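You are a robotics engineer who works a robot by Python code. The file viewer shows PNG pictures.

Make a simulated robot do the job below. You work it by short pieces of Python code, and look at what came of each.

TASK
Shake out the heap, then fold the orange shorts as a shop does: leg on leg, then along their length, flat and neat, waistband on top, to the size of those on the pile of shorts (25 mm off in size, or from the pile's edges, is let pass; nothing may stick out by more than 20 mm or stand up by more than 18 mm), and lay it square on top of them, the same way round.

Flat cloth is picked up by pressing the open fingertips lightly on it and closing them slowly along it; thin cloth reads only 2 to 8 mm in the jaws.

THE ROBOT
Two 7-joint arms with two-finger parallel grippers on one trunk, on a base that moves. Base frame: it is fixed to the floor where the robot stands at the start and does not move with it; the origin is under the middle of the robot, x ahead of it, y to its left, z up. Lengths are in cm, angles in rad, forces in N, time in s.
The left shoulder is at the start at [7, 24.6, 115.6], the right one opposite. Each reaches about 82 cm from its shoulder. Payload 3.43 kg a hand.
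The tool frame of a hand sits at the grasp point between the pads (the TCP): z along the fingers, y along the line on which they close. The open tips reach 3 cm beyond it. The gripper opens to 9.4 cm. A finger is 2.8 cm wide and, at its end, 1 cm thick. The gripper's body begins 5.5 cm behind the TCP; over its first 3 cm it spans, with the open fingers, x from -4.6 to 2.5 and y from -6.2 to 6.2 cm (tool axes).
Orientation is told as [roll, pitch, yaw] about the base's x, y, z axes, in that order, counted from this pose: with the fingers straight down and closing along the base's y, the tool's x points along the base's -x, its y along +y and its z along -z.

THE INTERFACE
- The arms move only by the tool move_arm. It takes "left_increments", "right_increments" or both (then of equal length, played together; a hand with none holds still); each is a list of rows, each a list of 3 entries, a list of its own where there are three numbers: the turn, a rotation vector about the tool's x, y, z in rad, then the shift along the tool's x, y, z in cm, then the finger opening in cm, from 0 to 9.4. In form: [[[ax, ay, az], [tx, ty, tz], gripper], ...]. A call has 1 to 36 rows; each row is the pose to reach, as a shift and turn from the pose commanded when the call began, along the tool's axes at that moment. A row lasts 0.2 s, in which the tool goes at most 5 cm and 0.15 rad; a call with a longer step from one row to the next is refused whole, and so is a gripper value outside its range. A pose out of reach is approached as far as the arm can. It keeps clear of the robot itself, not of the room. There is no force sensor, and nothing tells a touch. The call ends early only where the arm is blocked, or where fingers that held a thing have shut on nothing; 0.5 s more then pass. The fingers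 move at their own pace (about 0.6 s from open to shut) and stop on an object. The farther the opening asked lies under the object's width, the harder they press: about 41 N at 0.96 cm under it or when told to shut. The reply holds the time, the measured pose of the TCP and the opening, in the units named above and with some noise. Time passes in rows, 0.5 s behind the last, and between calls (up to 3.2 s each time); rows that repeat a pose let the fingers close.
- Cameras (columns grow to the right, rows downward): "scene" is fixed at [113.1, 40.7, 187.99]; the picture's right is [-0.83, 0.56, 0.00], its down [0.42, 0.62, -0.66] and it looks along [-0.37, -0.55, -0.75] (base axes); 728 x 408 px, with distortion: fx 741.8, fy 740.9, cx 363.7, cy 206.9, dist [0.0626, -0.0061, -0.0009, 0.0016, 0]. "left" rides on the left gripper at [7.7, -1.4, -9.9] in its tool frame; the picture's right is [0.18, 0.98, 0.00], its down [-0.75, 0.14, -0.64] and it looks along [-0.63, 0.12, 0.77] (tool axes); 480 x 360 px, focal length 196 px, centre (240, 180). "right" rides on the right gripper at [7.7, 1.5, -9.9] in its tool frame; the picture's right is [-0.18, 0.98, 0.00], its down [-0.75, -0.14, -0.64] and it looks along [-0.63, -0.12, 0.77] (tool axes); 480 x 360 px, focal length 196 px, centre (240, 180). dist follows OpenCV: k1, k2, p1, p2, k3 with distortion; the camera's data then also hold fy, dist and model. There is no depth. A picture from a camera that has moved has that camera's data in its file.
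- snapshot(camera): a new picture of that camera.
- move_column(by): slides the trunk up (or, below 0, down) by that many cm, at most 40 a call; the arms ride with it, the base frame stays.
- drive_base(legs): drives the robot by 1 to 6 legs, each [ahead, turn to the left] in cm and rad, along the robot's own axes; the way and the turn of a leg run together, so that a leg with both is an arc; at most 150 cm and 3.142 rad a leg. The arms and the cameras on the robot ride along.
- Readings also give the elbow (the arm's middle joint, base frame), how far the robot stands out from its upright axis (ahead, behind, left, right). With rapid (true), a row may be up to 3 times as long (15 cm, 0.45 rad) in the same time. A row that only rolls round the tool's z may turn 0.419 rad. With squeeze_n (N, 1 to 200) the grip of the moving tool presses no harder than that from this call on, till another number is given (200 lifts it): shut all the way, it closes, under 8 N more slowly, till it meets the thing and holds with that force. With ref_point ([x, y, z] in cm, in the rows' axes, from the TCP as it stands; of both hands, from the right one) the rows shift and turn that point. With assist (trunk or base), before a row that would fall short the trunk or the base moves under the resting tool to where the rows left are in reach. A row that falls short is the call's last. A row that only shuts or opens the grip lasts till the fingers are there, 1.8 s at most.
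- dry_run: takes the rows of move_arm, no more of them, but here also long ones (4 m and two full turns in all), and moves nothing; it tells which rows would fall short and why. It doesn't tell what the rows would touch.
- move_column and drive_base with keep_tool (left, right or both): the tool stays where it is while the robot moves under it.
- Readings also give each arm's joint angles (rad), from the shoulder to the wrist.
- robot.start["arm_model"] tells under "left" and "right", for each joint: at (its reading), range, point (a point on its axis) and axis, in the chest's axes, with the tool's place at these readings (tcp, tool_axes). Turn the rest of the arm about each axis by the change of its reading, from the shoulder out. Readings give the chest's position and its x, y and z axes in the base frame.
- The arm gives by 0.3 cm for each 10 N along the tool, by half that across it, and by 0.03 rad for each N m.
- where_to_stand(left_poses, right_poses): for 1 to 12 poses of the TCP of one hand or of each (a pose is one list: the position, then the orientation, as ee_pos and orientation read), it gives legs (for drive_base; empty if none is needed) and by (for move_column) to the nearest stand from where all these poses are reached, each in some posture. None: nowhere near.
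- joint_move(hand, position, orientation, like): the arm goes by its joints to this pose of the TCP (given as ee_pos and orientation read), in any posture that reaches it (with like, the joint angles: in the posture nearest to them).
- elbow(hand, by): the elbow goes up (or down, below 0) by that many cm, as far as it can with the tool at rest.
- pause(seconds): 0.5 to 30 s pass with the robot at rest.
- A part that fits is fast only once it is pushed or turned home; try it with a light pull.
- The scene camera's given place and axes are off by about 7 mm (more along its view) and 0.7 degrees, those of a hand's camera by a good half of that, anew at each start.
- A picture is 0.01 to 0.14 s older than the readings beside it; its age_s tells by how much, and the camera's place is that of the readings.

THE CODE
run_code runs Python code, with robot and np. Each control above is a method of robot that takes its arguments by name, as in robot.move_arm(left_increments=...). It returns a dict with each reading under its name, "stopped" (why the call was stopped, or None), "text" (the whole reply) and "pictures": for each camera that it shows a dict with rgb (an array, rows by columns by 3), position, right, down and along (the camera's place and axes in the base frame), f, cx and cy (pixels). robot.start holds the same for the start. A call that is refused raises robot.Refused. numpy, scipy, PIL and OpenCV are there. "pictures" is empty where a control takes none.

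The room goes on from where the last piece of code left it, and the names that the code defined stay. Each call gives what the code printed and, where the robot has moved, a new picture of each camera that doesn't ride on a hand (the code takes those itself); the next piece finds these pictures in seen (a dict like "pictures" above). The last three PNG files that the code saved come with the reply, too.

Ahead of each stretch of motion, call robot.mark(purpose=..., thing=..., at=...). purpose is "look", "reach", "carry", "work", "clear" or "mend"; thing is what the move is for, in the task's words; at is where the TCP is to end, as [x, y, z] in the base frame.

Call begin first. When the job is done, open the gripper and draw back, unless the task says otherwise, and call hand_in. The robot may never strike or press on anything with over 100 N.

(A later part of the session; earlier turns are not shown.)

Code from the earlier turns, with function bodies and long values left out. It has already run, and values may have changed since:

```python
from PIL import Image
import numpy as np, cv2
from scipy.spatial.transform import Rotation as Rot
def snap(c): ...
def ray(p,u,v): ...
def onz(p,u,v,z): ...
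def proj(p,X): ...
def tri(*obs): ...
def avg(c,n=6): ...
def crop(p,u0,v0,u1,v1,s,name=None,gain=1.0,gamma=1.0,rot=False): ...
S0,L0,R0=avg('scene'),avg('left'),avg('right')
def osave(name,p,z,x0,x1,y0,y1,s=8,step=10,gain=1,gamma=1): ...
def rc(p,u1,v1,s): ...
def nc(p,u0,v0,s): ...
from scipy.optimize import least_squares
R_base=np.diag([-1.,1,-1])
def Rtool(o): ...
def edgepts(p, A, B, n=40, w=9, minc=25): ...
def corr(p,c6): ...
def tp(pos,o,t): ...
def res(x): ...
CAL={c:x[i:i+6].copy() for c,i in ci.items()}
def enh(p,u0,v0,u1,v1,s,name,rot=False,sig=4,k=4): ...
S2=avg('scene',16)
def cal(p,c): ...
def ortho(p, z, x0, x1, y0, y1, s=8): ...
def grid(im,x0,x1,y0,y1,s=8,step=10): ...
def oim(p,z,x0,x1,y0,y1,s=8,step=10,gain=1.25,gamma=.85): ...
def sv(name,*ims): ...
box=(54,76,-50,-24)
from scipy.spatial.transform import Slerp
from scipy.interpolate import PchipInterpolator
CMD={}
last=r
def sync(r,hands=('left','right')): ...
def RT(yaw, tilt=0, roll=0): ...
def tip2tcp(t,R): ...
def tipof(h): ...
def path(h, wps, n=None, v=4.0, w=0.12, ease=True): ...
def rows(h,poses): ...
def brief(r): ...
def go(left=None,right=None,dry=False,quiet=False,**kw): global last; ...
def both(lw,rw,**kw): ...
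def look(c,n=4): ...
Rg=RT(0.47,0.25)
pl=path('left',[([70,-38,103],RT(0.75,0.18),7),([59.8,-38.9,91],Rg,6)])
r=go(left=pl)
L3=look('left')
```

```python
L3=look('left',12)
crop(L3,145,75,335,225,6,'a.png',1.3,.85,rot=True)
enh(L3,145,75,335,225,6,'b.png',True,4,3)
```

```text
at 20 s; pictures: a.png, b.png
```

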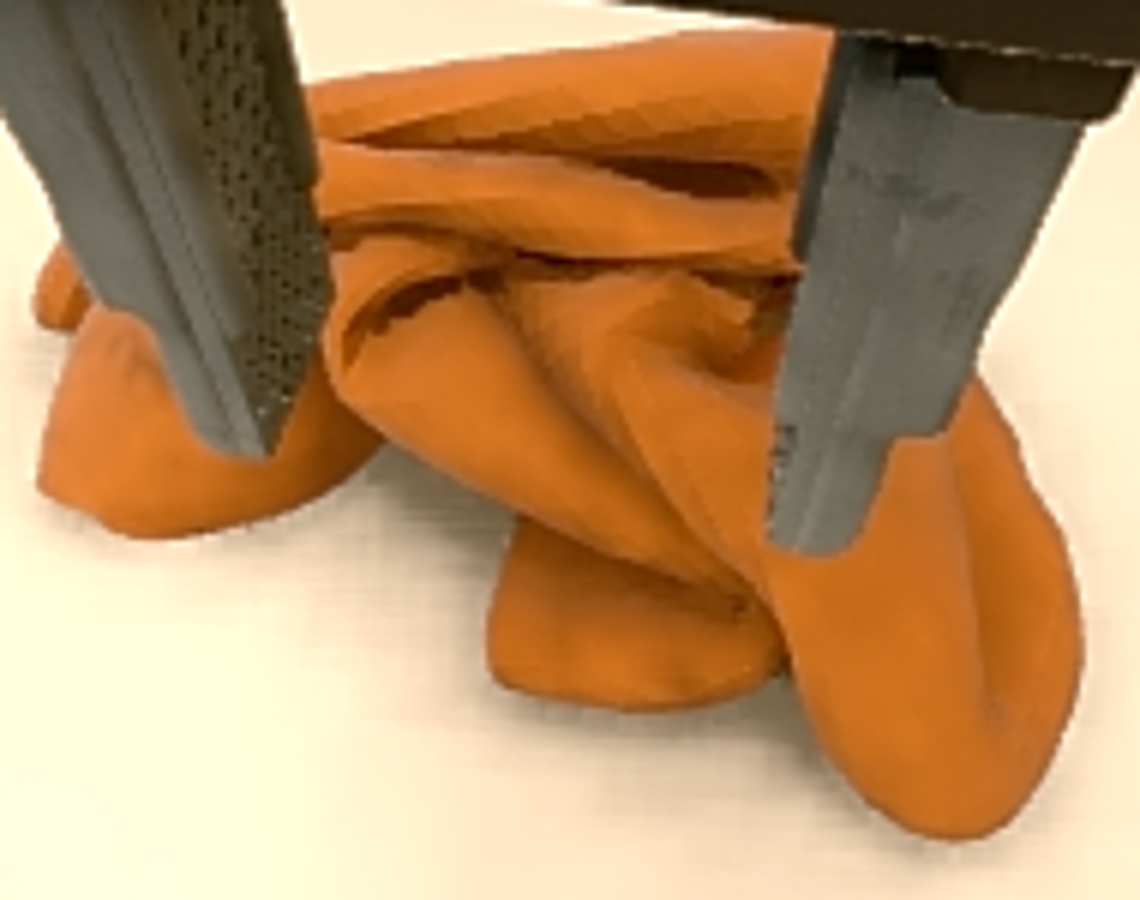

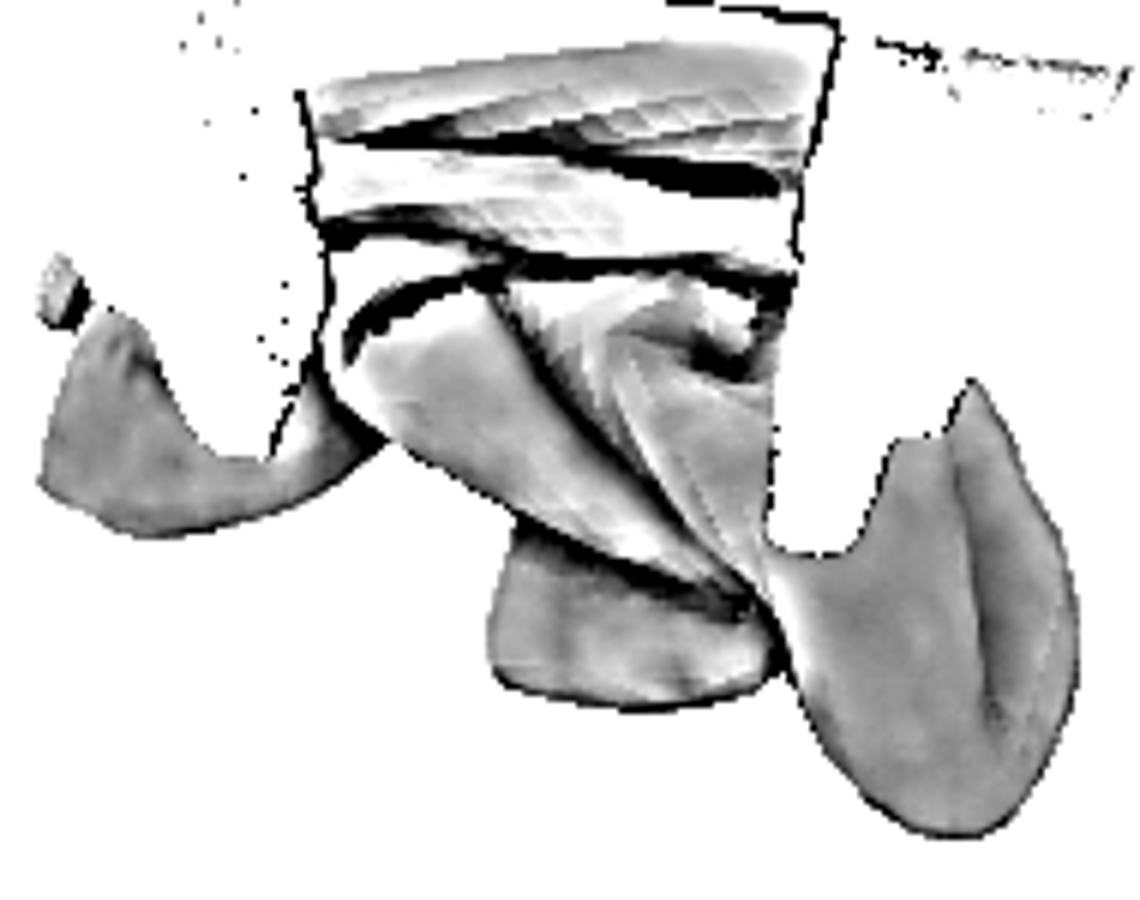

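```python
def hold(p,gs): return [(p[0],p[1],g) for g in gs]
Rg=RT(0.47,0.1)
pl=path('left',[([62.6,-37.5,83.5],Rg,5.4),([63.2,-37.3,80.05],Rg,5.4)],v=2.5)
pl+=hold(pl[-1],[5.4,4.6,3.8,3.0,2.2,1.4,0.6,0,0,0])
r=go(left=pl)
L4=look('left')
crop(L4,100,40,380,260,4,'a.png',1.3,.85,rot=True)
```

```text
t=23.9 stopped=None
 left: tip [ 63.24 -37.35  80.36] err [ 0.03 -0.05  0.3 ] rot 0.006 grip 0.83 q [2.086, 0.679, 0.443, 1.714, -0.883, -0.813, -0.232] elbow [47.2, -58.9, 124.8]
 right: tip [119.97 -55.31 100.34] err [ 0.03 -0.11  0.02] rot 0.002 grip 9.4 q [2.96, -0.319, -0.311, 2.269, 0.749, -0.993, -0.335] elbow [104.3, -77.1, 142.5]
 left joints allow a turn about the tool's z of: [2.967, -4.538] 
 base [86.97, -90.5, 1.497] chest z 115.64
at 24 s; pictures: scene, a.png
```

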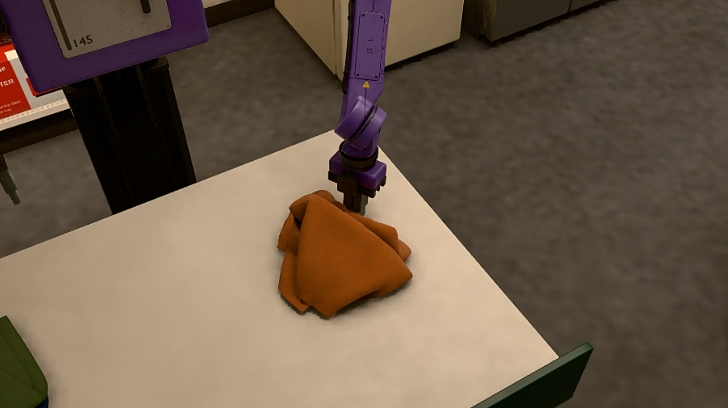

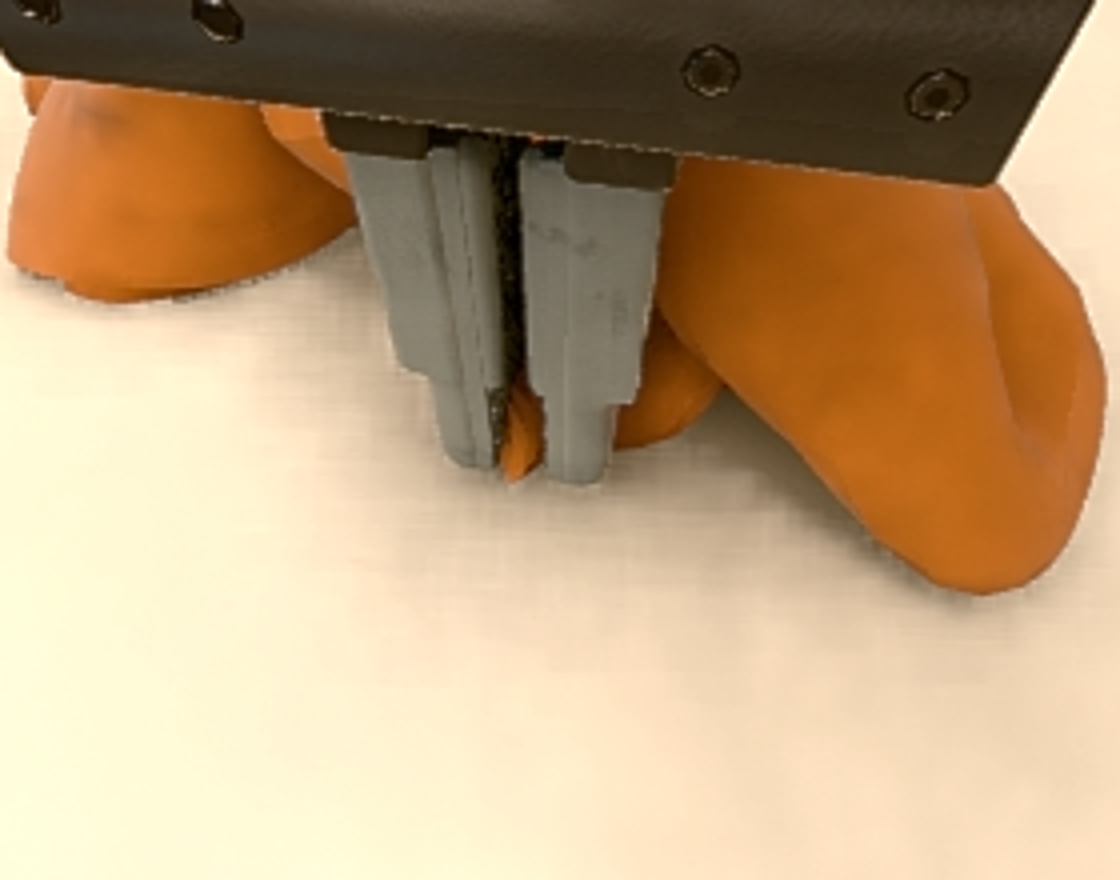

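```python
pl=path('left',[([63.5,-37.3,88],RT(0.47,0.1),0),([70,-38,112],RT(0.7,0.5),0),([80,-38,143],RT(1.0,1.15),0)],v=3.5)
d=go(left=pl,dry=True)
if 'every row' in d['text']:
    robot.mark(purpose='work',thing='orange shorts (lift and shake out)',at=[79,-40,144])
    r=go(left=pl)
    R5=look('right');L5=look('left');S5=look('scene')
    crop(R5,0,0,480,360,2,'a.png',1.2,.85,rot=True);crop(L5,0,0,480,360,2,'b.png',1.2,.85,rot=True)
```

```text
every row is in reach
t=28.4 stopped=None
 left: tip [ 80.09 -38.12 143.09] err [ 0.1  -0.12  0.1 ] rot 0.006 grip 0.76 q [2.733, 0.801, 1.285, 1.696, -0.904, -1.171, 0.859] elbow [44.71, -70.8, 135.6]
 right: tip [119.96 -55.26 100.33] err [ 0.02 -0.05  0.01] rot 0.000 grip 9.4 q [2.962, -0.319, -0.312, 2.269, 0.749, -0.998, -0.332] elbow [104.2, -77.1, 142.4]
 left joints allow a turn about the tool's z of: [4.014, -2.269] 
 base [86.97, -90.5, 1.497] chest z 115.53
at 29 s; pictures: scene, a.png, b.png
```

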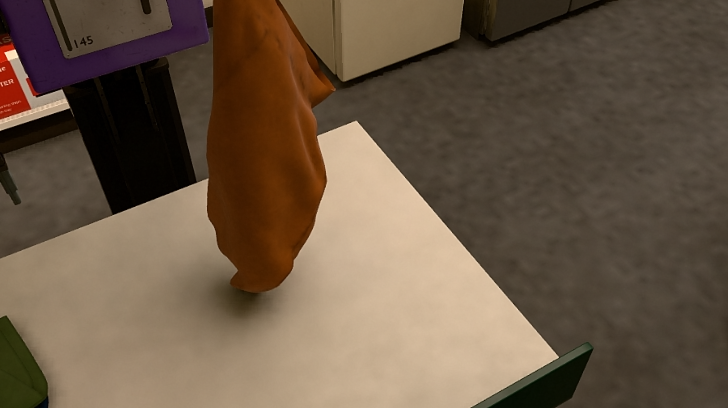

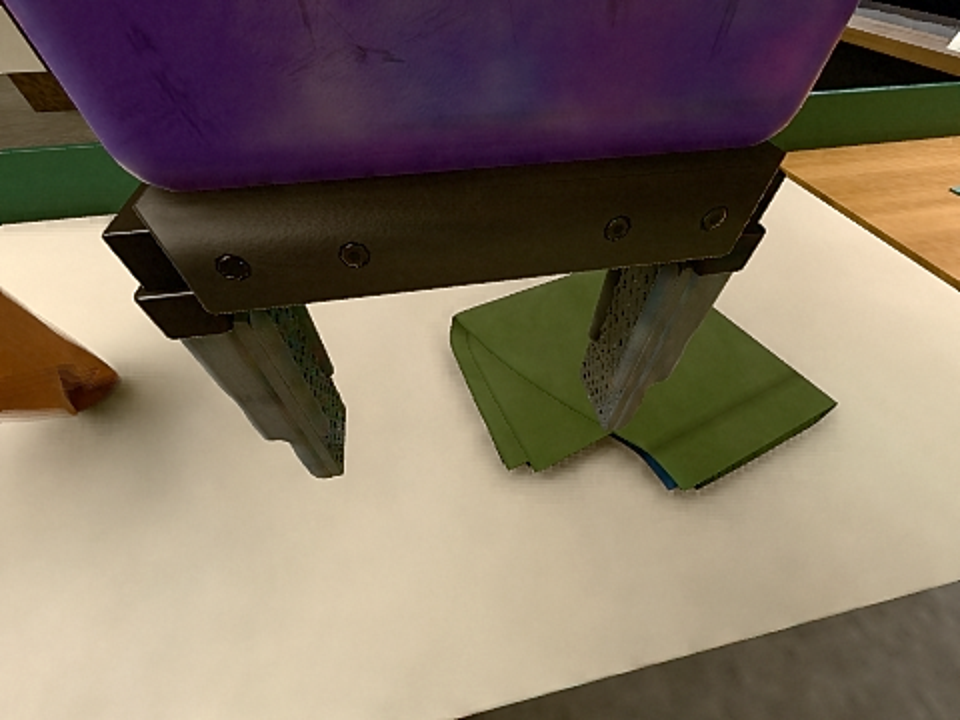

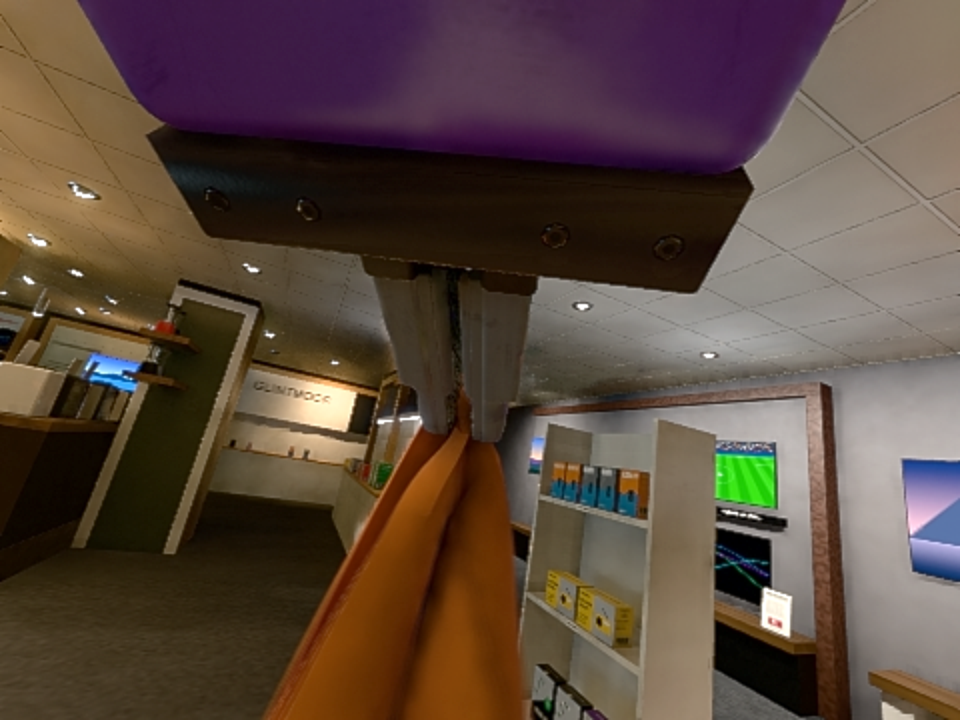

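```python
S5=look('scene',10)
crop(S5,180,0,360,310,4,'a.png',2.0,.85)
enh(S5,180,0,360,310,4,'b.png',False,5,4)
print(proj(S5,[[80,-38,z] for z in (80,90,100,110,120,130,143)]))
crop(R5,400,130,480,230,8,'c.png',1.6,.85,rot=True)
```

```text
[[275.924 252.003]
 [270.865 216.585]
 [265.148 176.751]
 [258.631 131.565]
 [251.123  79.794]
 [242.364  19.769]
 [228.495 -74.525]]
at 32 s; pictures: a.png, b.png, c.png
```

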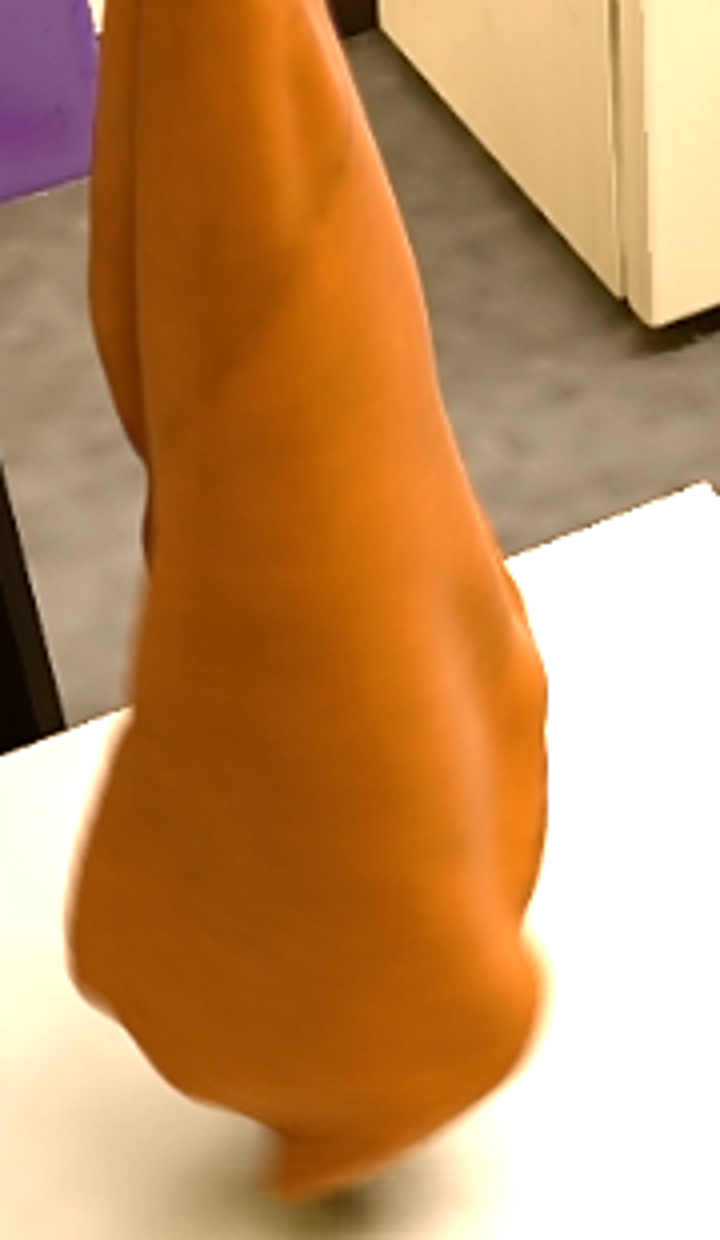

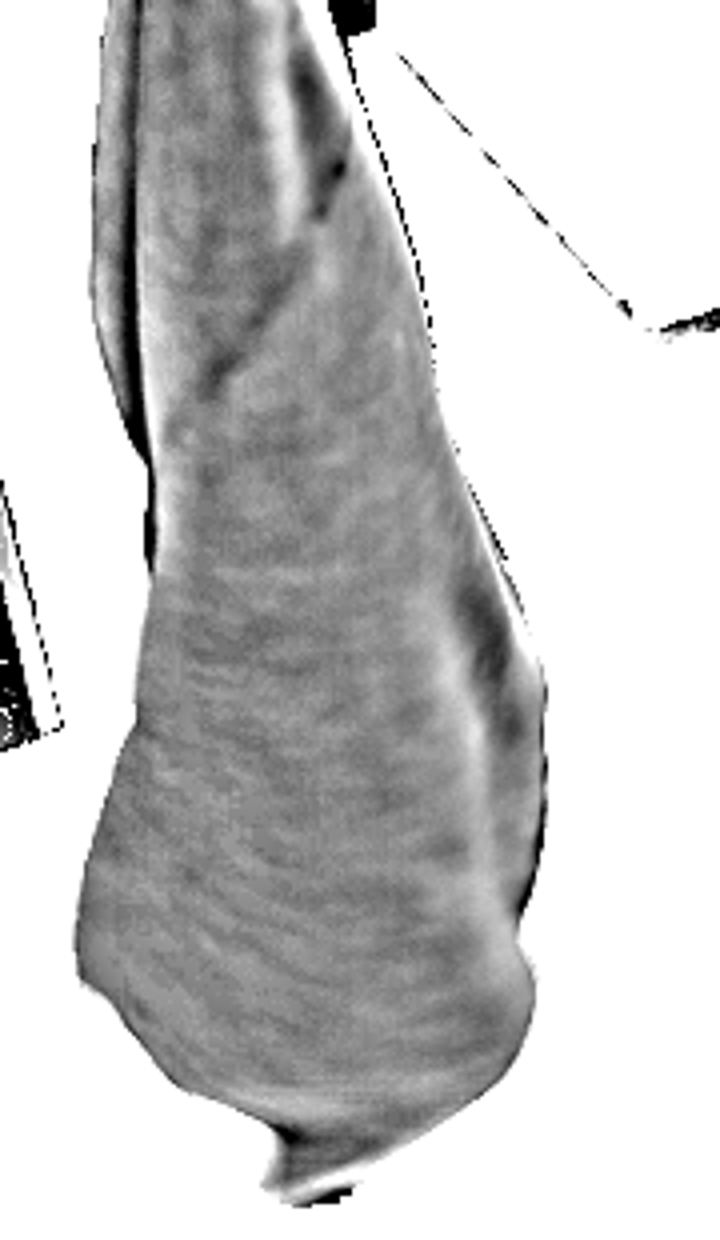

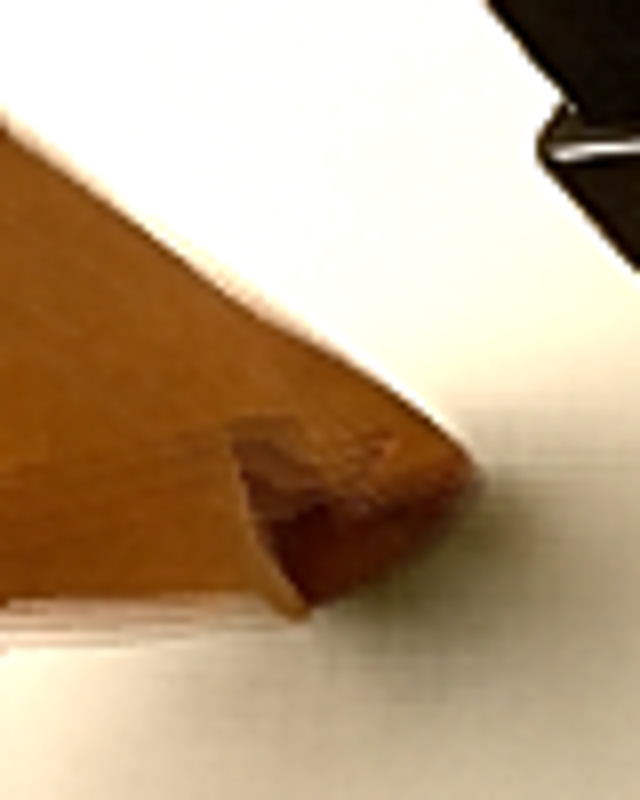

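```python
S5=look('scene',6);R5=look('right',6)
crop(S5,170,0,370,320,4,'a.png',2.0,.85)
enh(S5,170,0,370,320,4,'b.png',False,5,4)
crop(R5,400,130,480,230,8,'c.png',1.6,.85,rot=True)
```

```text
at 34 s; pictures: a.png, b.png, c.png
```

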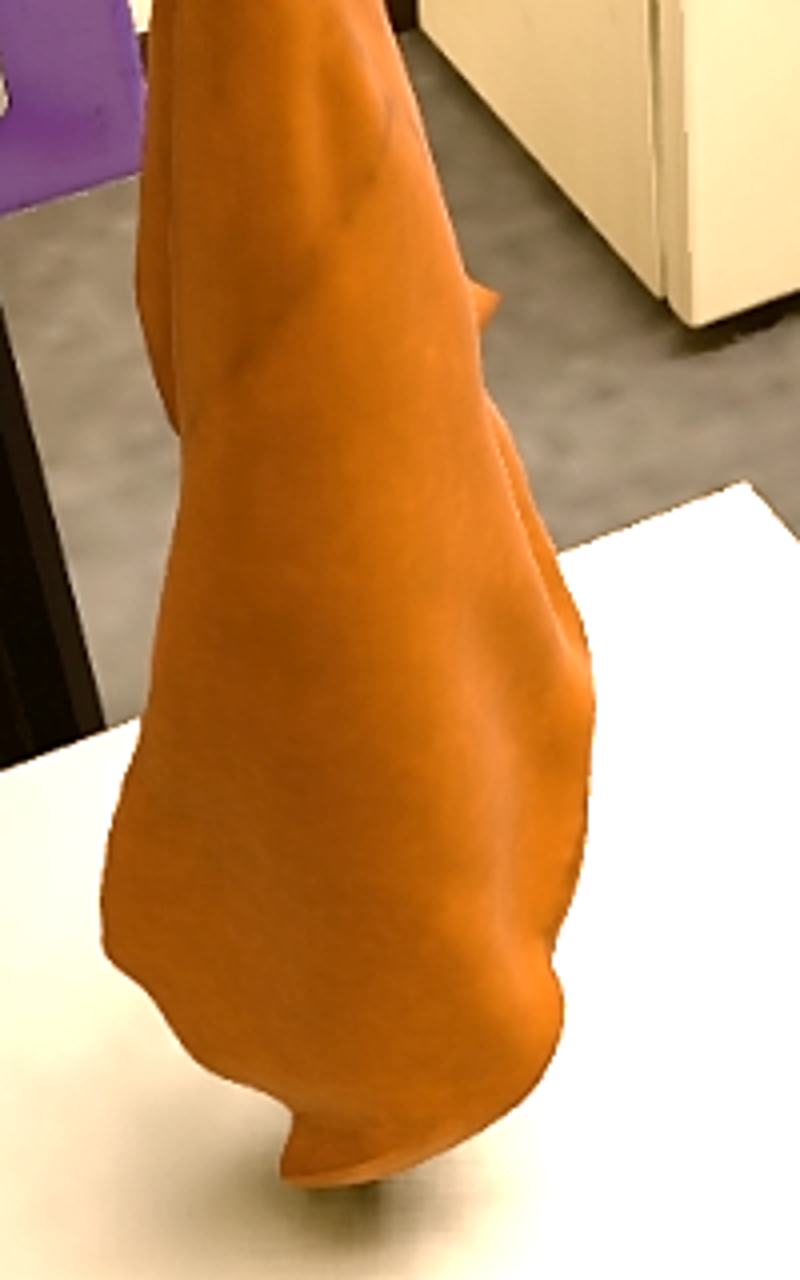

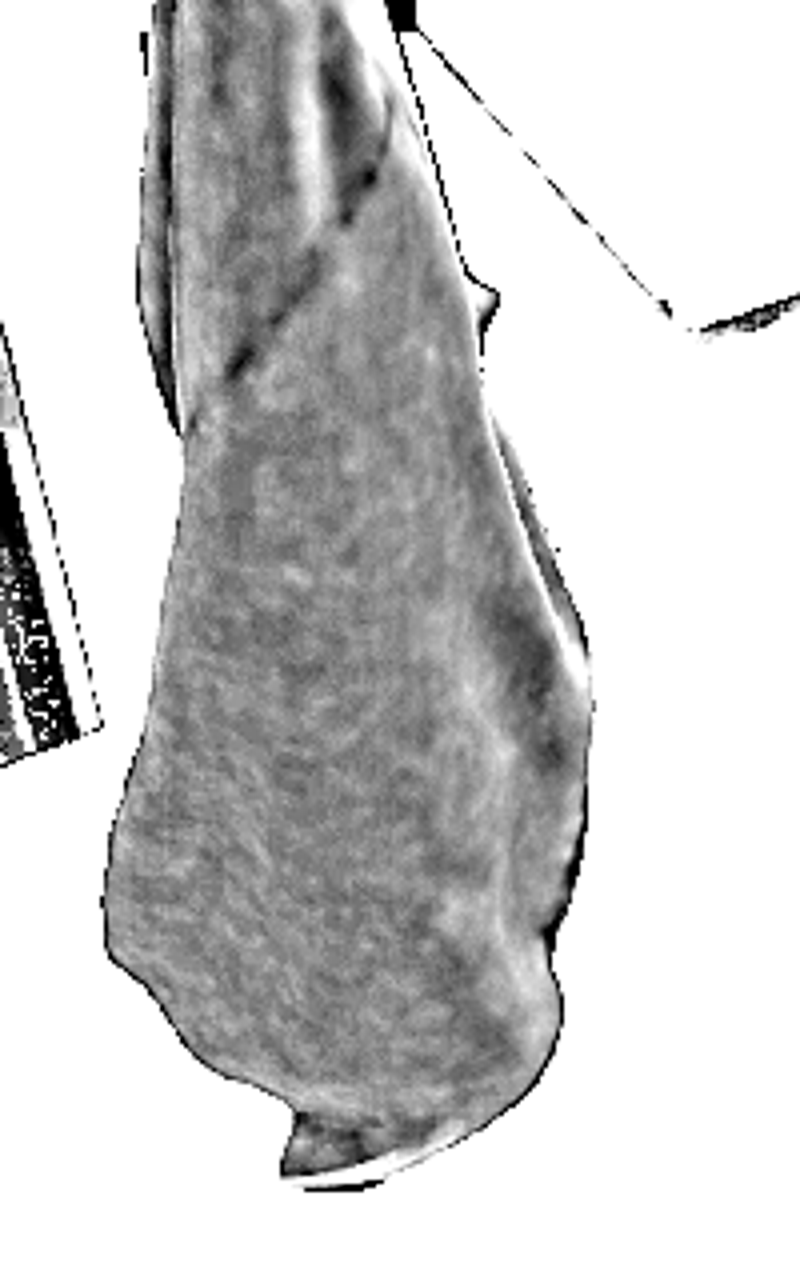

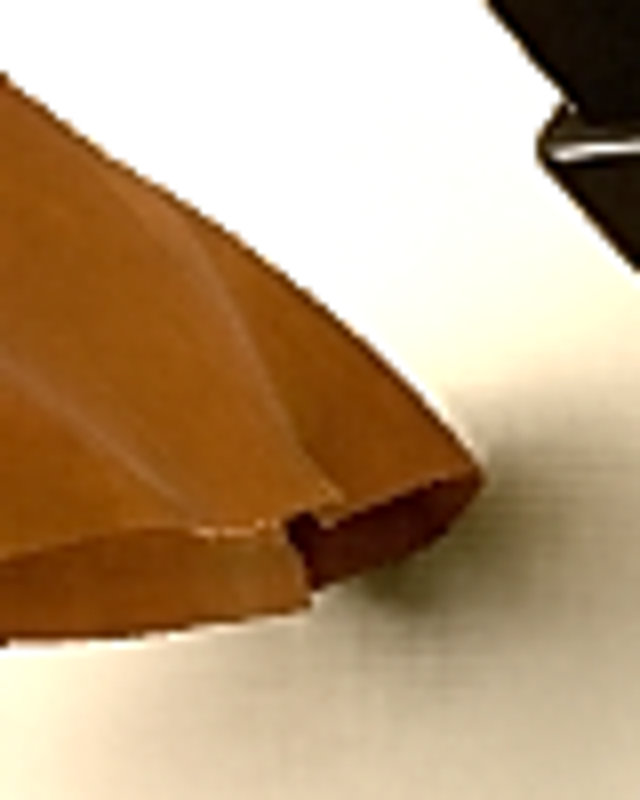

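```python
S5=look('scene',3)
crop(S5,170,0,370,320,3,'a.png',2.0,.85)
G=tipof('left')
for uv in [(294.5,73.5),(335,90),(267,25),(216,108),(241,294)]:
    o,d=ray(S5,*uv);print(uv)
    for z in ([125,120,116,112,108,104] if uv[1]<200 else [90,86,83]):
        X=o+d*(z-o[2])/d[2];print('   ',X.round(1),round(np.linalg.norm(X-G),1),round(np.linalg.norm((X-G)[:2]),1),round(np.degrees(np.arctan2(*(X-G)[1::-1]))))
L5=look('left',3);crop(L5,100,0,380,200,4,'b.png',1.6,.85,rot=True)
```

```text
(294.5, 73.5)
    [ 77.  -30.2 125. ] 19.8 8.3 111
    [ 74.1 -35.8 120. ] 23.8 6.2 160
    [ 71.9 -40.4 116. ] 28.3 8.5 -164
    [ 69.6 -44.9 112. ] 33.4 12.5 -147
    [ 67.3 -49.4 108. ] 38.9 17.0 -138
    [ 65.  -53.9 104. ] 44.7 21.8 -133
(335, 90)
    [ 74.3 -24.4 125. ] 23.3 14.8 113
    [ 71.2 -29.6 120. ] 26.0 12.2 136
    [ 68.8 -33.7 116. ] 29.6 12.0 159
    [ 66.3 -37.8 112. ] 33.9 13.7 179
    [ 63.9 -42.  108. ] 38.7 16.6 -166
    [ 61.4 -46.1 104. ] 44.0 20.3 -157
(267, 25)
    [ 74.8 -41.8 125. ] 19.1 6.4 -144
    [ 71.8 -48.3 120. ] 26.5 13.2 -129
    [ 69.4 -53.5 116. ] 32.9 18.8 -124
    [ 67.  -58.8 112. ] 39.5 24.5 -122
    [ 64.5 -64.  108. ] 46.3 30.3 -121
    [ 62.1 -69.3 104. ] 53.1 36.0 -120
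(216, 108)
    [ 88.8 -29.7 125. ] 21.7 12.1 44
    [ 86.8 -35.3 120. ] 24.2 7.4 22
    [ 85.3 -39.7 116. ] 27.6 5.6 -18
    [ 83.8 -44.2 112. ] 31.8 7.3 -59
    [ 82.3 -48.7 108. ] 36.7 10.9 -78
    [ 80.7 -53.1 104. ] 41.8 15.2 -87
(241, 294)
    [ 91.7 -26.4  90. ] 55.5 16.5 45
    [ 90.9 -29.1  86. ] 58.7 14.0 39
    [ 90.2 -31.2  83. ] 61.2 12.3 34
at 34 s; pictures: a.png, b.png
```

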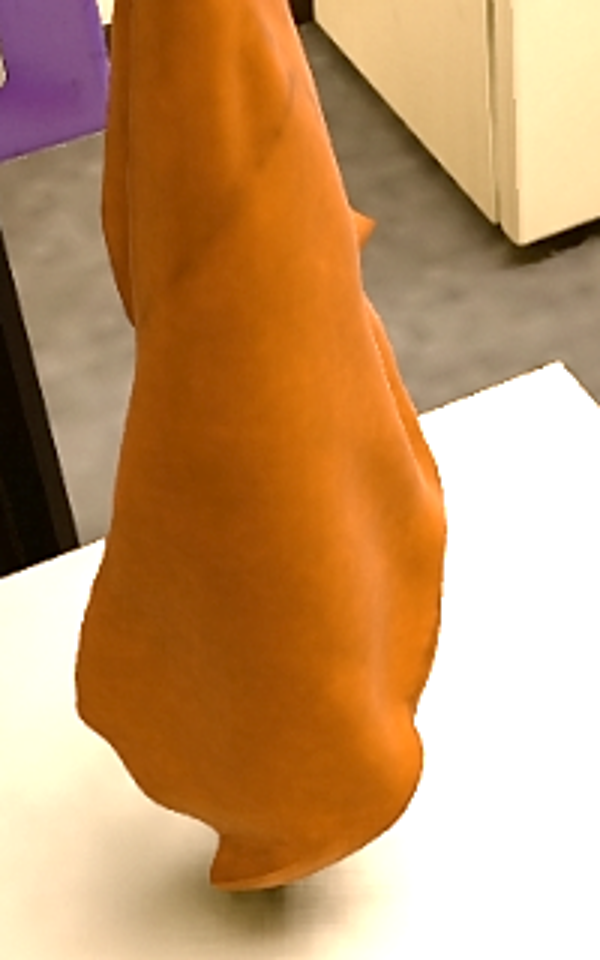

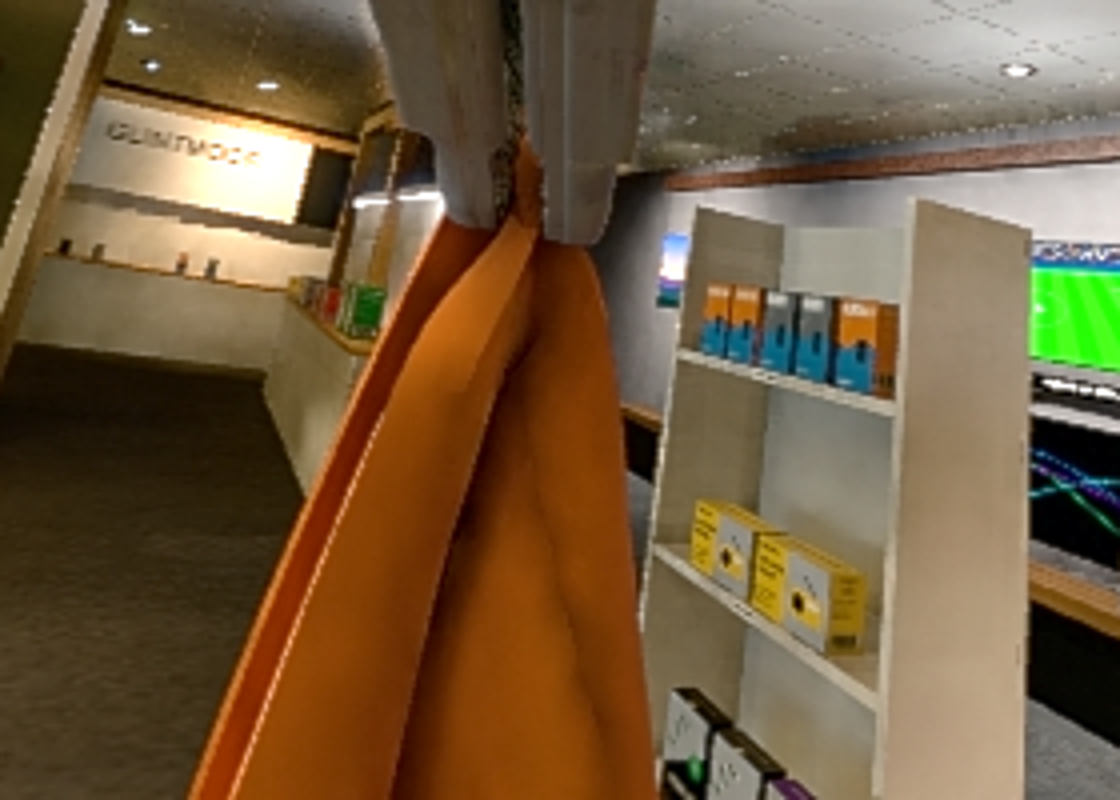

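```python
mv=both([([75,-37,144],RT(1.8,1.05),0),([72,-36,143],RT(2.5,1.0),0),([71.5,-36,139.5],RT(2.55,1.0),0)],
        [([112,-53,106],RT(2.0,0.45),8),([98,-52,111],RT(2.65,0.9),6)],v=3,w=0.09)
print(len(mv['left']))
d=go(**mv,dry=True)
```

```text
20
right hand would fall short: row 1, 2, 3, 4, 5, 6, 7, 8, 9, 10, 11, 12, 13, 14, 15, 16, 17, 18, 19, 20 (row 1: the arm would meet the robot's body; short by 0.5 cm and 0.035 rad; another posture of the arm reaches the last pose; with assist the robot looks for a place from which the rows are in reach)
at 34 s; pictures: scene
```

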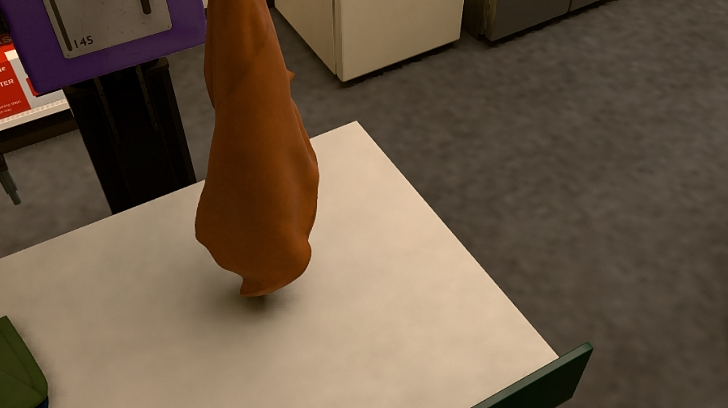

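```python
AM=robot.start['arm_model']
def chest(r=None):
    r=r or last
    return np.array(r['chest position'],float),np.array(r['chest axes'],float).T
def fk(h,q,ch=None):
    m=AM[h];R=np.eye(3);t=np.zeros(3);pts=[]
    for i in range(7):
        a=np.array(m['axis'][i]);a=a/np.linalg.norm(a);p=np.array(m['point'][i]);pts.append(R@p+t)
        Ri=Rot.from_rotvec(a*(q[i]-m['at'][i])).as_matrix()
        t=R@(p-Ri@p)+t;R=R@Ri
    c,C=ch or chest()
    TA=np.array(m['tool_axes']).T
    return c+C@(R@np.array(m['tcp'])+t),C@R@TA,[c+C@p for p in pts]
def ik(h,p,R,q0,ch=None,wq=0.3):
    lo,hi=np.array(AM[h]['range']).T
    def f(q):
        a,b,_=fk(h,q,ch);return np.r_[a-p,20*Rot.from_matrix(b@R.T).as_rotvec(),wq*(q-q0)]
    s=least_squares(f,np.clip(q0,lo+.02,hi-.02),bounds=(lo+.01,hi-.01));return s.x,np.linalg.norm(s.fun[:6])
for h in('left','right'):
    a,b,pts=fk(h,last[h+'_joint angles']);print(a,last[h+'_ee_pos'],pts[3])
def dry(**mv):
    a={h+'_increments':rows(h,p) for h,p in mv.items()}
    t=robot.dry_run(**a)['text'];print(t);return 'every row' in t
for wp in [[([120,-47,103],RT(1.7,0.3),8),([112,-46,108],RT(2.2,0.6),7),([98,-52,111],RT(2.65,0.9),6)],
           [([121,-50,99],RT(1.6,0.2),8),([110,-47,103],RT(2.2,0.7),7),([98,-50,109],RT(2.65,1.1),6)],
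           [([124,-50,101],RT(1.5,0.3),8),([112,-44,106],RT(2.0,0.9),7),([98,-50,109],RT(2.65,1.2),6)]]:
    dry(right=path('right',wp,n=20))
```

```text
[ 78.585 -40.45  144.422] [78.62, -40.42, 144.33] [ 44.706 -70.769 135.57 ]
[119.953 -55.265 103.322] [119.97, -55.25, 103.33] [104.25  -77.109 142.367]
right hand would fall short: row 8, 9, 10, 11, 12, 13, 14, 15, 16, 17, 18, 19, 20 (row 8: the arm would meet the robot's body; short by 0.9 cm and 0.07 rad; another posture of the arm reaches the last pose; with assist the robot looks for a place from which the rows are in reach)
right hand would fall short: row 10, 11, 12, 13, 14, 15, 16, 17, 18, 19, 20 (row 10: the arm would meet the robot's body; short by 0.7 cm and 0.035 rad; another posture of the arm reaches the last pose; with assist the robot looks for a place from which the rows are in reach)
right hand would fall short: row 9, 10, 11, 12, 13, 14, 15, 16, 17, 18, 19, 20 (row 9: the arm would meet the robot's body; short by 1.7 cm and 0.087 rad; another posture of the arm reaches the last pose; with assist the robot looks for a place from which the rows are in reach)
at 34 s; pictures: scene
```

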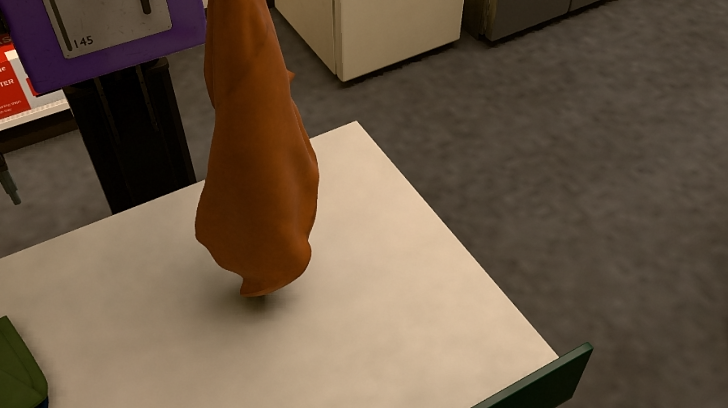

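```python
Rr=RT(2.65,0.9);pr=tip2tcp([98,-51,111],Rr)
qr=np.array(last['right_joint angles'])
for q2 in (0.3,0.7,1.1,1.4):
  for q1 in (2.6,1.9):
    q0=qr.copy();q0[1]=q2;q0[0]=q1
    q,e=ik('right',pr,Rr,q0,wq=np.array([.3,1,.1,.1,.1,.1,.1]));print(q.round(2),round(e,2),fk('right',q)[2][3].round(1))
```

```text
[ 2.96  1.08  0.48  2.42 -0.59 -0.59 -0.25] 0.09 [137.1 -82.  129.6]
[ 2.96  1.08  0.48  2.42 -0.59 -0.59 -0.25] 0.09 [137.1 -82.  129.6]
[ 2.96  1.09  0.48  2.42 -0.6  -0.6  -0.24] 0.04 [137.2 -82.1 129.5]
[ 2.96  1.09  0.48  2.42 -0.6  -0.6  -0.24] 0.04 [137.2 -82.1 129.5]
[ 2.94  1.11  0.5   2.42 -0.62 -0.61 -0.21] 0.0 [137.5 -82.  129. ]
[ 2.52  1.28  0.94  2.42 -0.87 -0.81  0.06] 0.01 [139.5 -80.  123. ]
[ 2.53  1.28  0.93  2.42 -0.86 -0.8   0.06] 0.01 [139.5 -80.  123.1]
[ 2.09  1.33  1.38  2.42 -0.94 -0.92  0.16] 0.0 [139.9 -78.9 119.8]
at 34 s; pictures: none, as the robot has not moved
```

```python
pl=mv['left']
if dry(left=pl):
    robot.mark(purpose='work',thing='orange shorts (turn the free waistband corner to the other hand)',at=[73,-37,141])
    r=go(left=pl)
    for i in range(6): p=snap('scene')
    S6=look('scene',2)
    crop(S6,200,0,440,320,3.5,'a.png',2.0,.85)
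```

```text
every row is in reach
t=38.2 stopped=None
 left: tip [ 71.57 -36.11 139.54] err [ 0.07 -0.11  0.03] rot 0.006 grip 0.72 q [2.761, 0.061, 0.859, 1.141, -0.469, -2.382, 2.416] elbow [64.1, -69.2, 141.8]
 right: tip [119.98 -55.24 100.31] err [ 0.04 -0.03 -0.01] rot 0.000 grip 9.4 q [2.962, -0.319, -0.312, 2.269, 0.749, -0.997, -0.333] elbow [104.3, -77.1, 142.4]
 left joints allow a turn about the tool's z of: [5.76, -0.873] 
 base [86.97, -90.5, 1.497] chest z 115.57
at 39 s; pictures: scene, a.png
```

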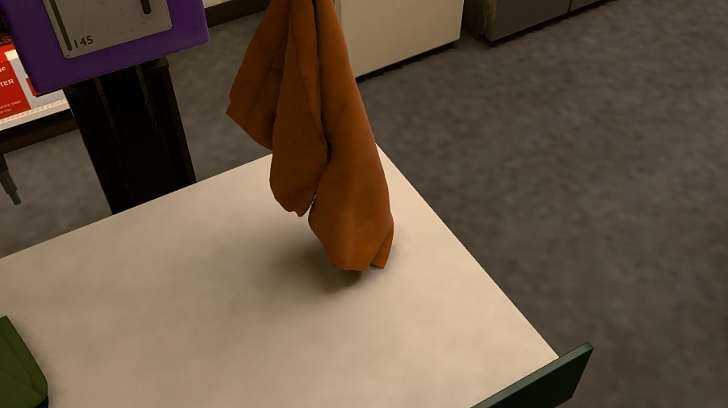

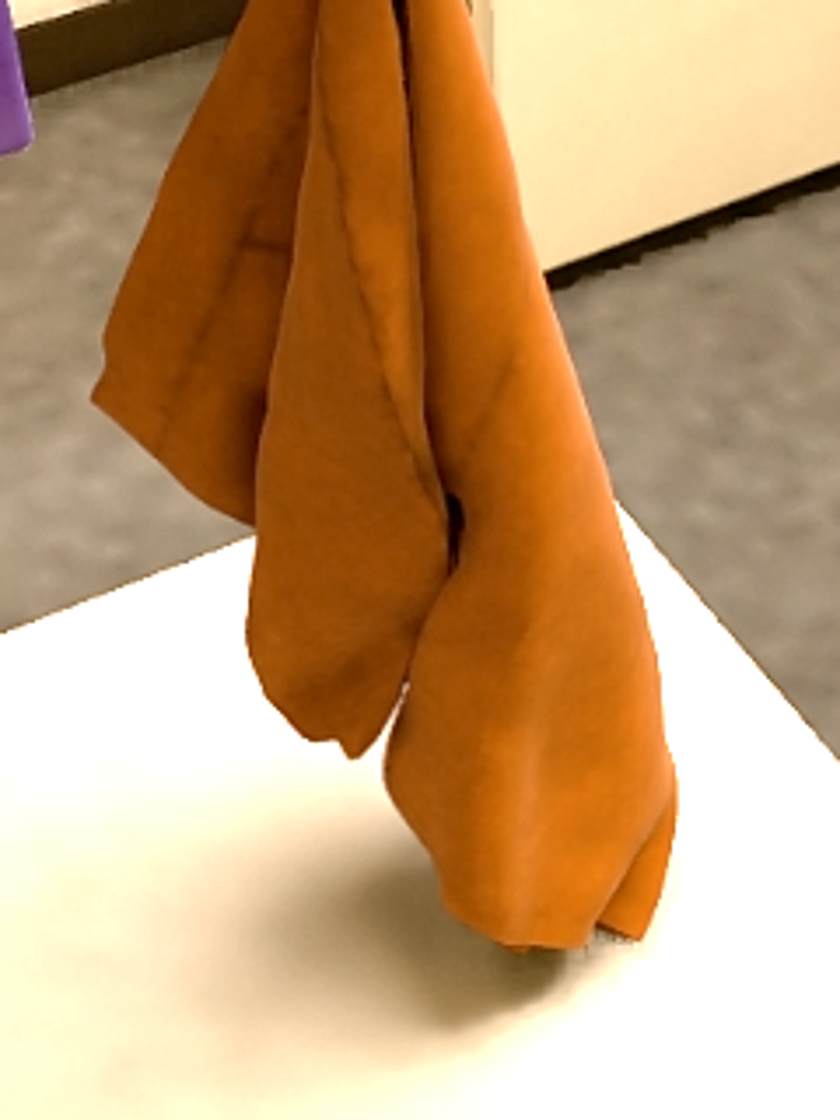

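```python
def mask(p):
    a=p['rgb'].astype(float);return (a[...,0]>1.55*a[...,1])&(a[...,0]>2.6*a[...,2])&(a[...,0]>35)
for i in range(14):
    p=snap('scene');m=mask(p);m[:, :190]=0;m[160:]=0
    vv,uu=np.nonzero(m);k=np.argmin(uu);print(uu[k],vv[k],end=' | ')
S6=look('scene',2);crop(S6,200,0,440,320,3.5,'a.png',2.0,.85)
G=tipof('left');o,d=ray(S6,uu[k],vv[k]+.5)
for z in [116,112,110,108,106,104]:
    X=o+d*(z-o[2])/d[2];print('   ',X.round(1),round(np.linalg.norm(X-G),1),round(np.linalg.norm((X-G)[:2]),1),round(np.degrees(np.arctan2(*(X-G)[1::-1]))))
R6=look('right',2);crop(R6,0,0,480,360,1.5,'b.png',1.3,.85,rot=True)
```

```text
205 8 | 205 8 | 205 8 | 205 8 | 205 8 | 205 8 | 205 8 | 205 8 | 205 8 | 205 8 | 205 8 | 205 8 | 205 8 | 205 8 |     [ 75.8 -63.2 116. ] 36.2 27.5 -81
    [ 73.7 -69.  112. ] 43.0 33.0 -86
    [ 72.7 -71.9 110. ] 46.4 35.9 -88
    [ 71.7 -74.7 108. ] 49.9 38.7 -90
    [ 70.6 -77.6 106. ] 53.4 41.6 -91
    [ 69.6 -80.5 104. ] 57.0 44.6 -92
at 41 s; pictures: a.png, b.png
```

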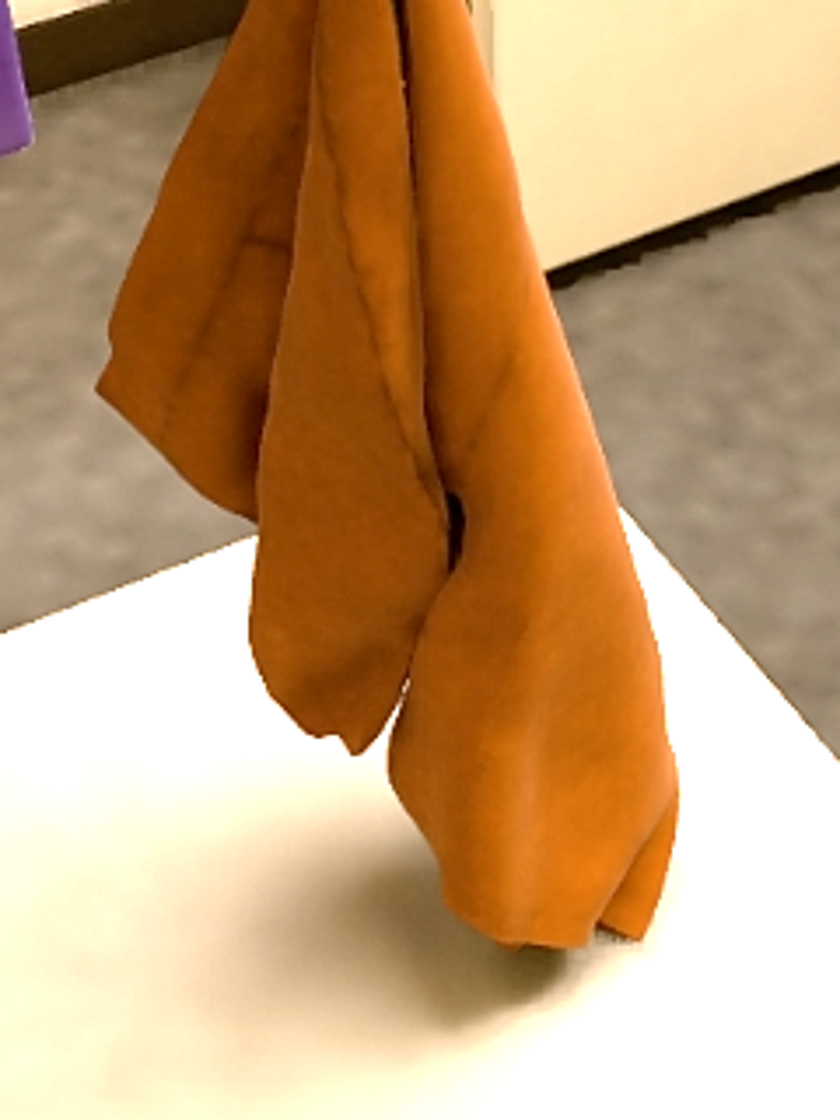

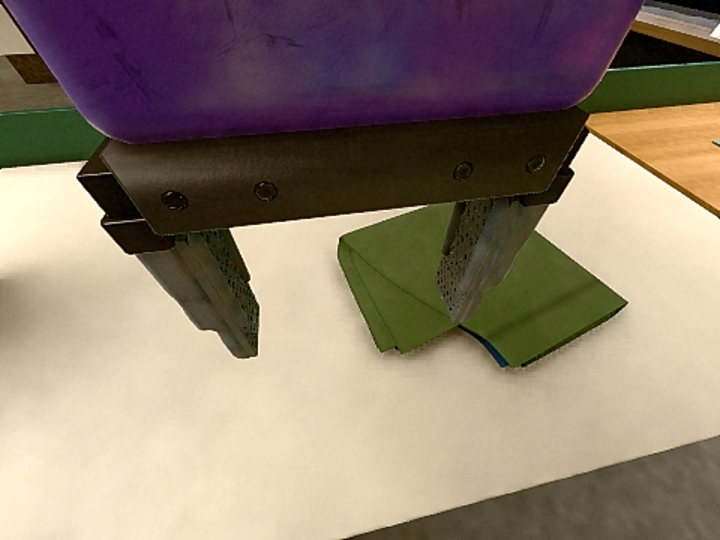

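```python
o,d=ray(S6,227.3,111.5)
for z in [112,110,108,106]:
    X=o+d*(z-o[2])/d[2];print('   ',X.round(1),round(np.linalg.norm(X-G),1))
Rr=RT(2.55,1.15);tipr=np.array([81,-47,109])-10*Rr[:,2];pr=tip2tcp(tipr,Rr)
q,e=ik('right',pr,Rr,np.array([2.3,1.25,1.15,2.3,-.9,-.8,.1]),wq=np.array([.3,1,.1,.1,.1,.1,.1]));print(tipr,q,e,fk('right',q)[2][3])
def eul(R): return Rot.from_matrix(R@R_base.T).as_euler('xyz').tolist()
robot.mark(purpose='reach',thing='orange shorts (other waistband corner)',at=[82,-47,110])
r=robot.joint_move(hand='right',position=pr.tolist(),orientation=eul(Rr),like=q.tolist());last=r
CMD['right']=[pr,Rr,9.4];brief(r)
R7=look('right',2);S7=look('scene',2)
crop(R7,0,0,480,360,2.5,'a.png',1.5,.85,rot=True);crop(S7,100,0,440,320,3,'b.png',2.0,.85)
```

```text
[ 82.7 -42.5 112. ] 30.4
    [ 81.9 -44.7 110. ] 32.5
    [ 81.1 -46.9 108. ] 34.7
    [ 80.3 -49.1 106. ] 37.0
[ 88.576 -52.09  113.085] [ 2.061  1.072  1.393  2.503 -1.686 -0.598  0.854] 1.2120529669364482 [136.965 -72.563 122.826]
Traceback (most recent call last):
  File "code28", line 9, in <module>
    r=robot.joint_move(hand='right',position=pr.tolist(),orientation=eul(Rr),like=q.tolist());last=r
Refused: it found no way there; nothing moved
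at 41 s; pictures: scene
```

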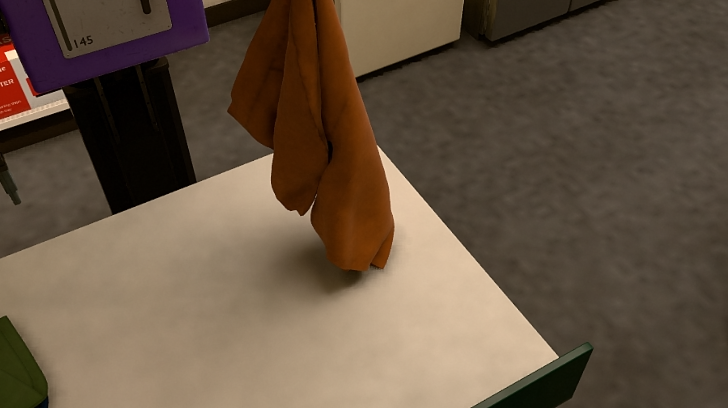

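```python
for yaw,tilt,back in [(2.55,1.15,0),(2.55,0.9,9),(2.8,1.0,9),(2.8,1.15,9),(3.0,1.15,9),(2.7,.8,9)]:
    Rr=RT(yaw,tilt);tipr=np.array([81,-47,109])-back*Rr[:,2];pr=tip2tcp(tipr,Rr)
    q,e=ik('right',pr,Rr,np.array([2.3,1.25,1.15,2.3,-.9,-.8,.1]),wq=np.array([.3,1,.1,.1,.1,.1,.1]));print(yaw,tilt,tipr,q,round(e,2),fk('right',q)[2][3])
```

```text
2.55 1.15 [ 81. -47. 109.] [ 1.773  0.733  1.474  2.313 -2.161 -0.703  1.219] 0.02 [130.763 -63.725 119.992]
2.55 0.9 [ 86.852 -50.932 114.594] [ 2.147  0.877  1.487  2.346 -1.276 -0.895  0.831] 0.02 [133.525 -69.446 126.68 ]
2.8 1.0 [ 88.136 -49.537 113.863] [ 2.065  0.986  1.411  2.269 -0.964 -0.691  0.109] 0.01 [135.59  -70.735 123.895]
2.8 1.15 [ 88.74  -49.752 112.676] [ 2.049  1.081  1.3    2.348 -1.014 -0.446 -0.083] 0.01 [137.131 -72.598 122.292]
3.0 1.15 [ 89.133 -48.159 112.676] [ 1.94   1.023  1.366  2.152 -0.462 -0.652 -0.641] 0.01 [136.275 -70.632 121.343]
2.7 0.8 [ 86.837 -49.759 115.27 ] [ 2.137  0.82   1.498  2.181 -0.95  -0.984  0.474] 0.02 [132.385 -68.307 127.134]
at 41 s; pictures: none, as the robot has not moved
```

```python
Rr=RT(2.7,0.95);tipr=np.array([81,-46.5,108.5])-9*Rr[:,2];pr=tip2tcp(tipr,Rr)
q,e=ik('right',pr,Rr,np.array([2.4,1.0,1.15,2.3,-.9,-.8,.1]),wq=np.array([.3,1,.1,.1,.1,.1,.1]));print(tipr,q,e,fk('right',q)[2][3])
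r=robot.joint_move(hand='right',position=pr.tolist(),orientation=eul(Rr),like=q.tolist());last=r
CMD['right']=[pr,Rr,9.4];brief(r)
R7=look('right',2);S7=look('scene',2)
crop(R7,0,0,480,360,2.5,'a.png',1.5,.85,rot=True);crop(S7,100,0,440,320,3,'b.png',2.0,.85)
```

```text
[ 87.618 -49.629 113.735] [ 2.257  0.92   1.268  2.296 -1.074 -0.65   0.341] 0.0038775073482338897 [134.347 -71.215 127.428]
t=44.2 stopped=None
 left: tip [ 71.58 -36.12 139.56] err [ 0.08 -0.12  0.05] rot 0.005 grip 0.72 q [2.761, 0.063, 0.859, 1.145, -0.469, -2.381, 2.416] elbow [64.1, -69.3, 141.9]
 right: tip [ 87.6  -49.58 113.74] err [-0.01  0.06  0.01] rot 0.004 grip 9.4 q [2.311, 0.908, 1.215, 2.293, -1.042, -0.616, 0.309] elbow [134.1, -71.6, 128.4] 
 base [86.97, -90.5, 1.497] chest z 115.64
at 44 s; pictures: scene, a.png, b.png
```

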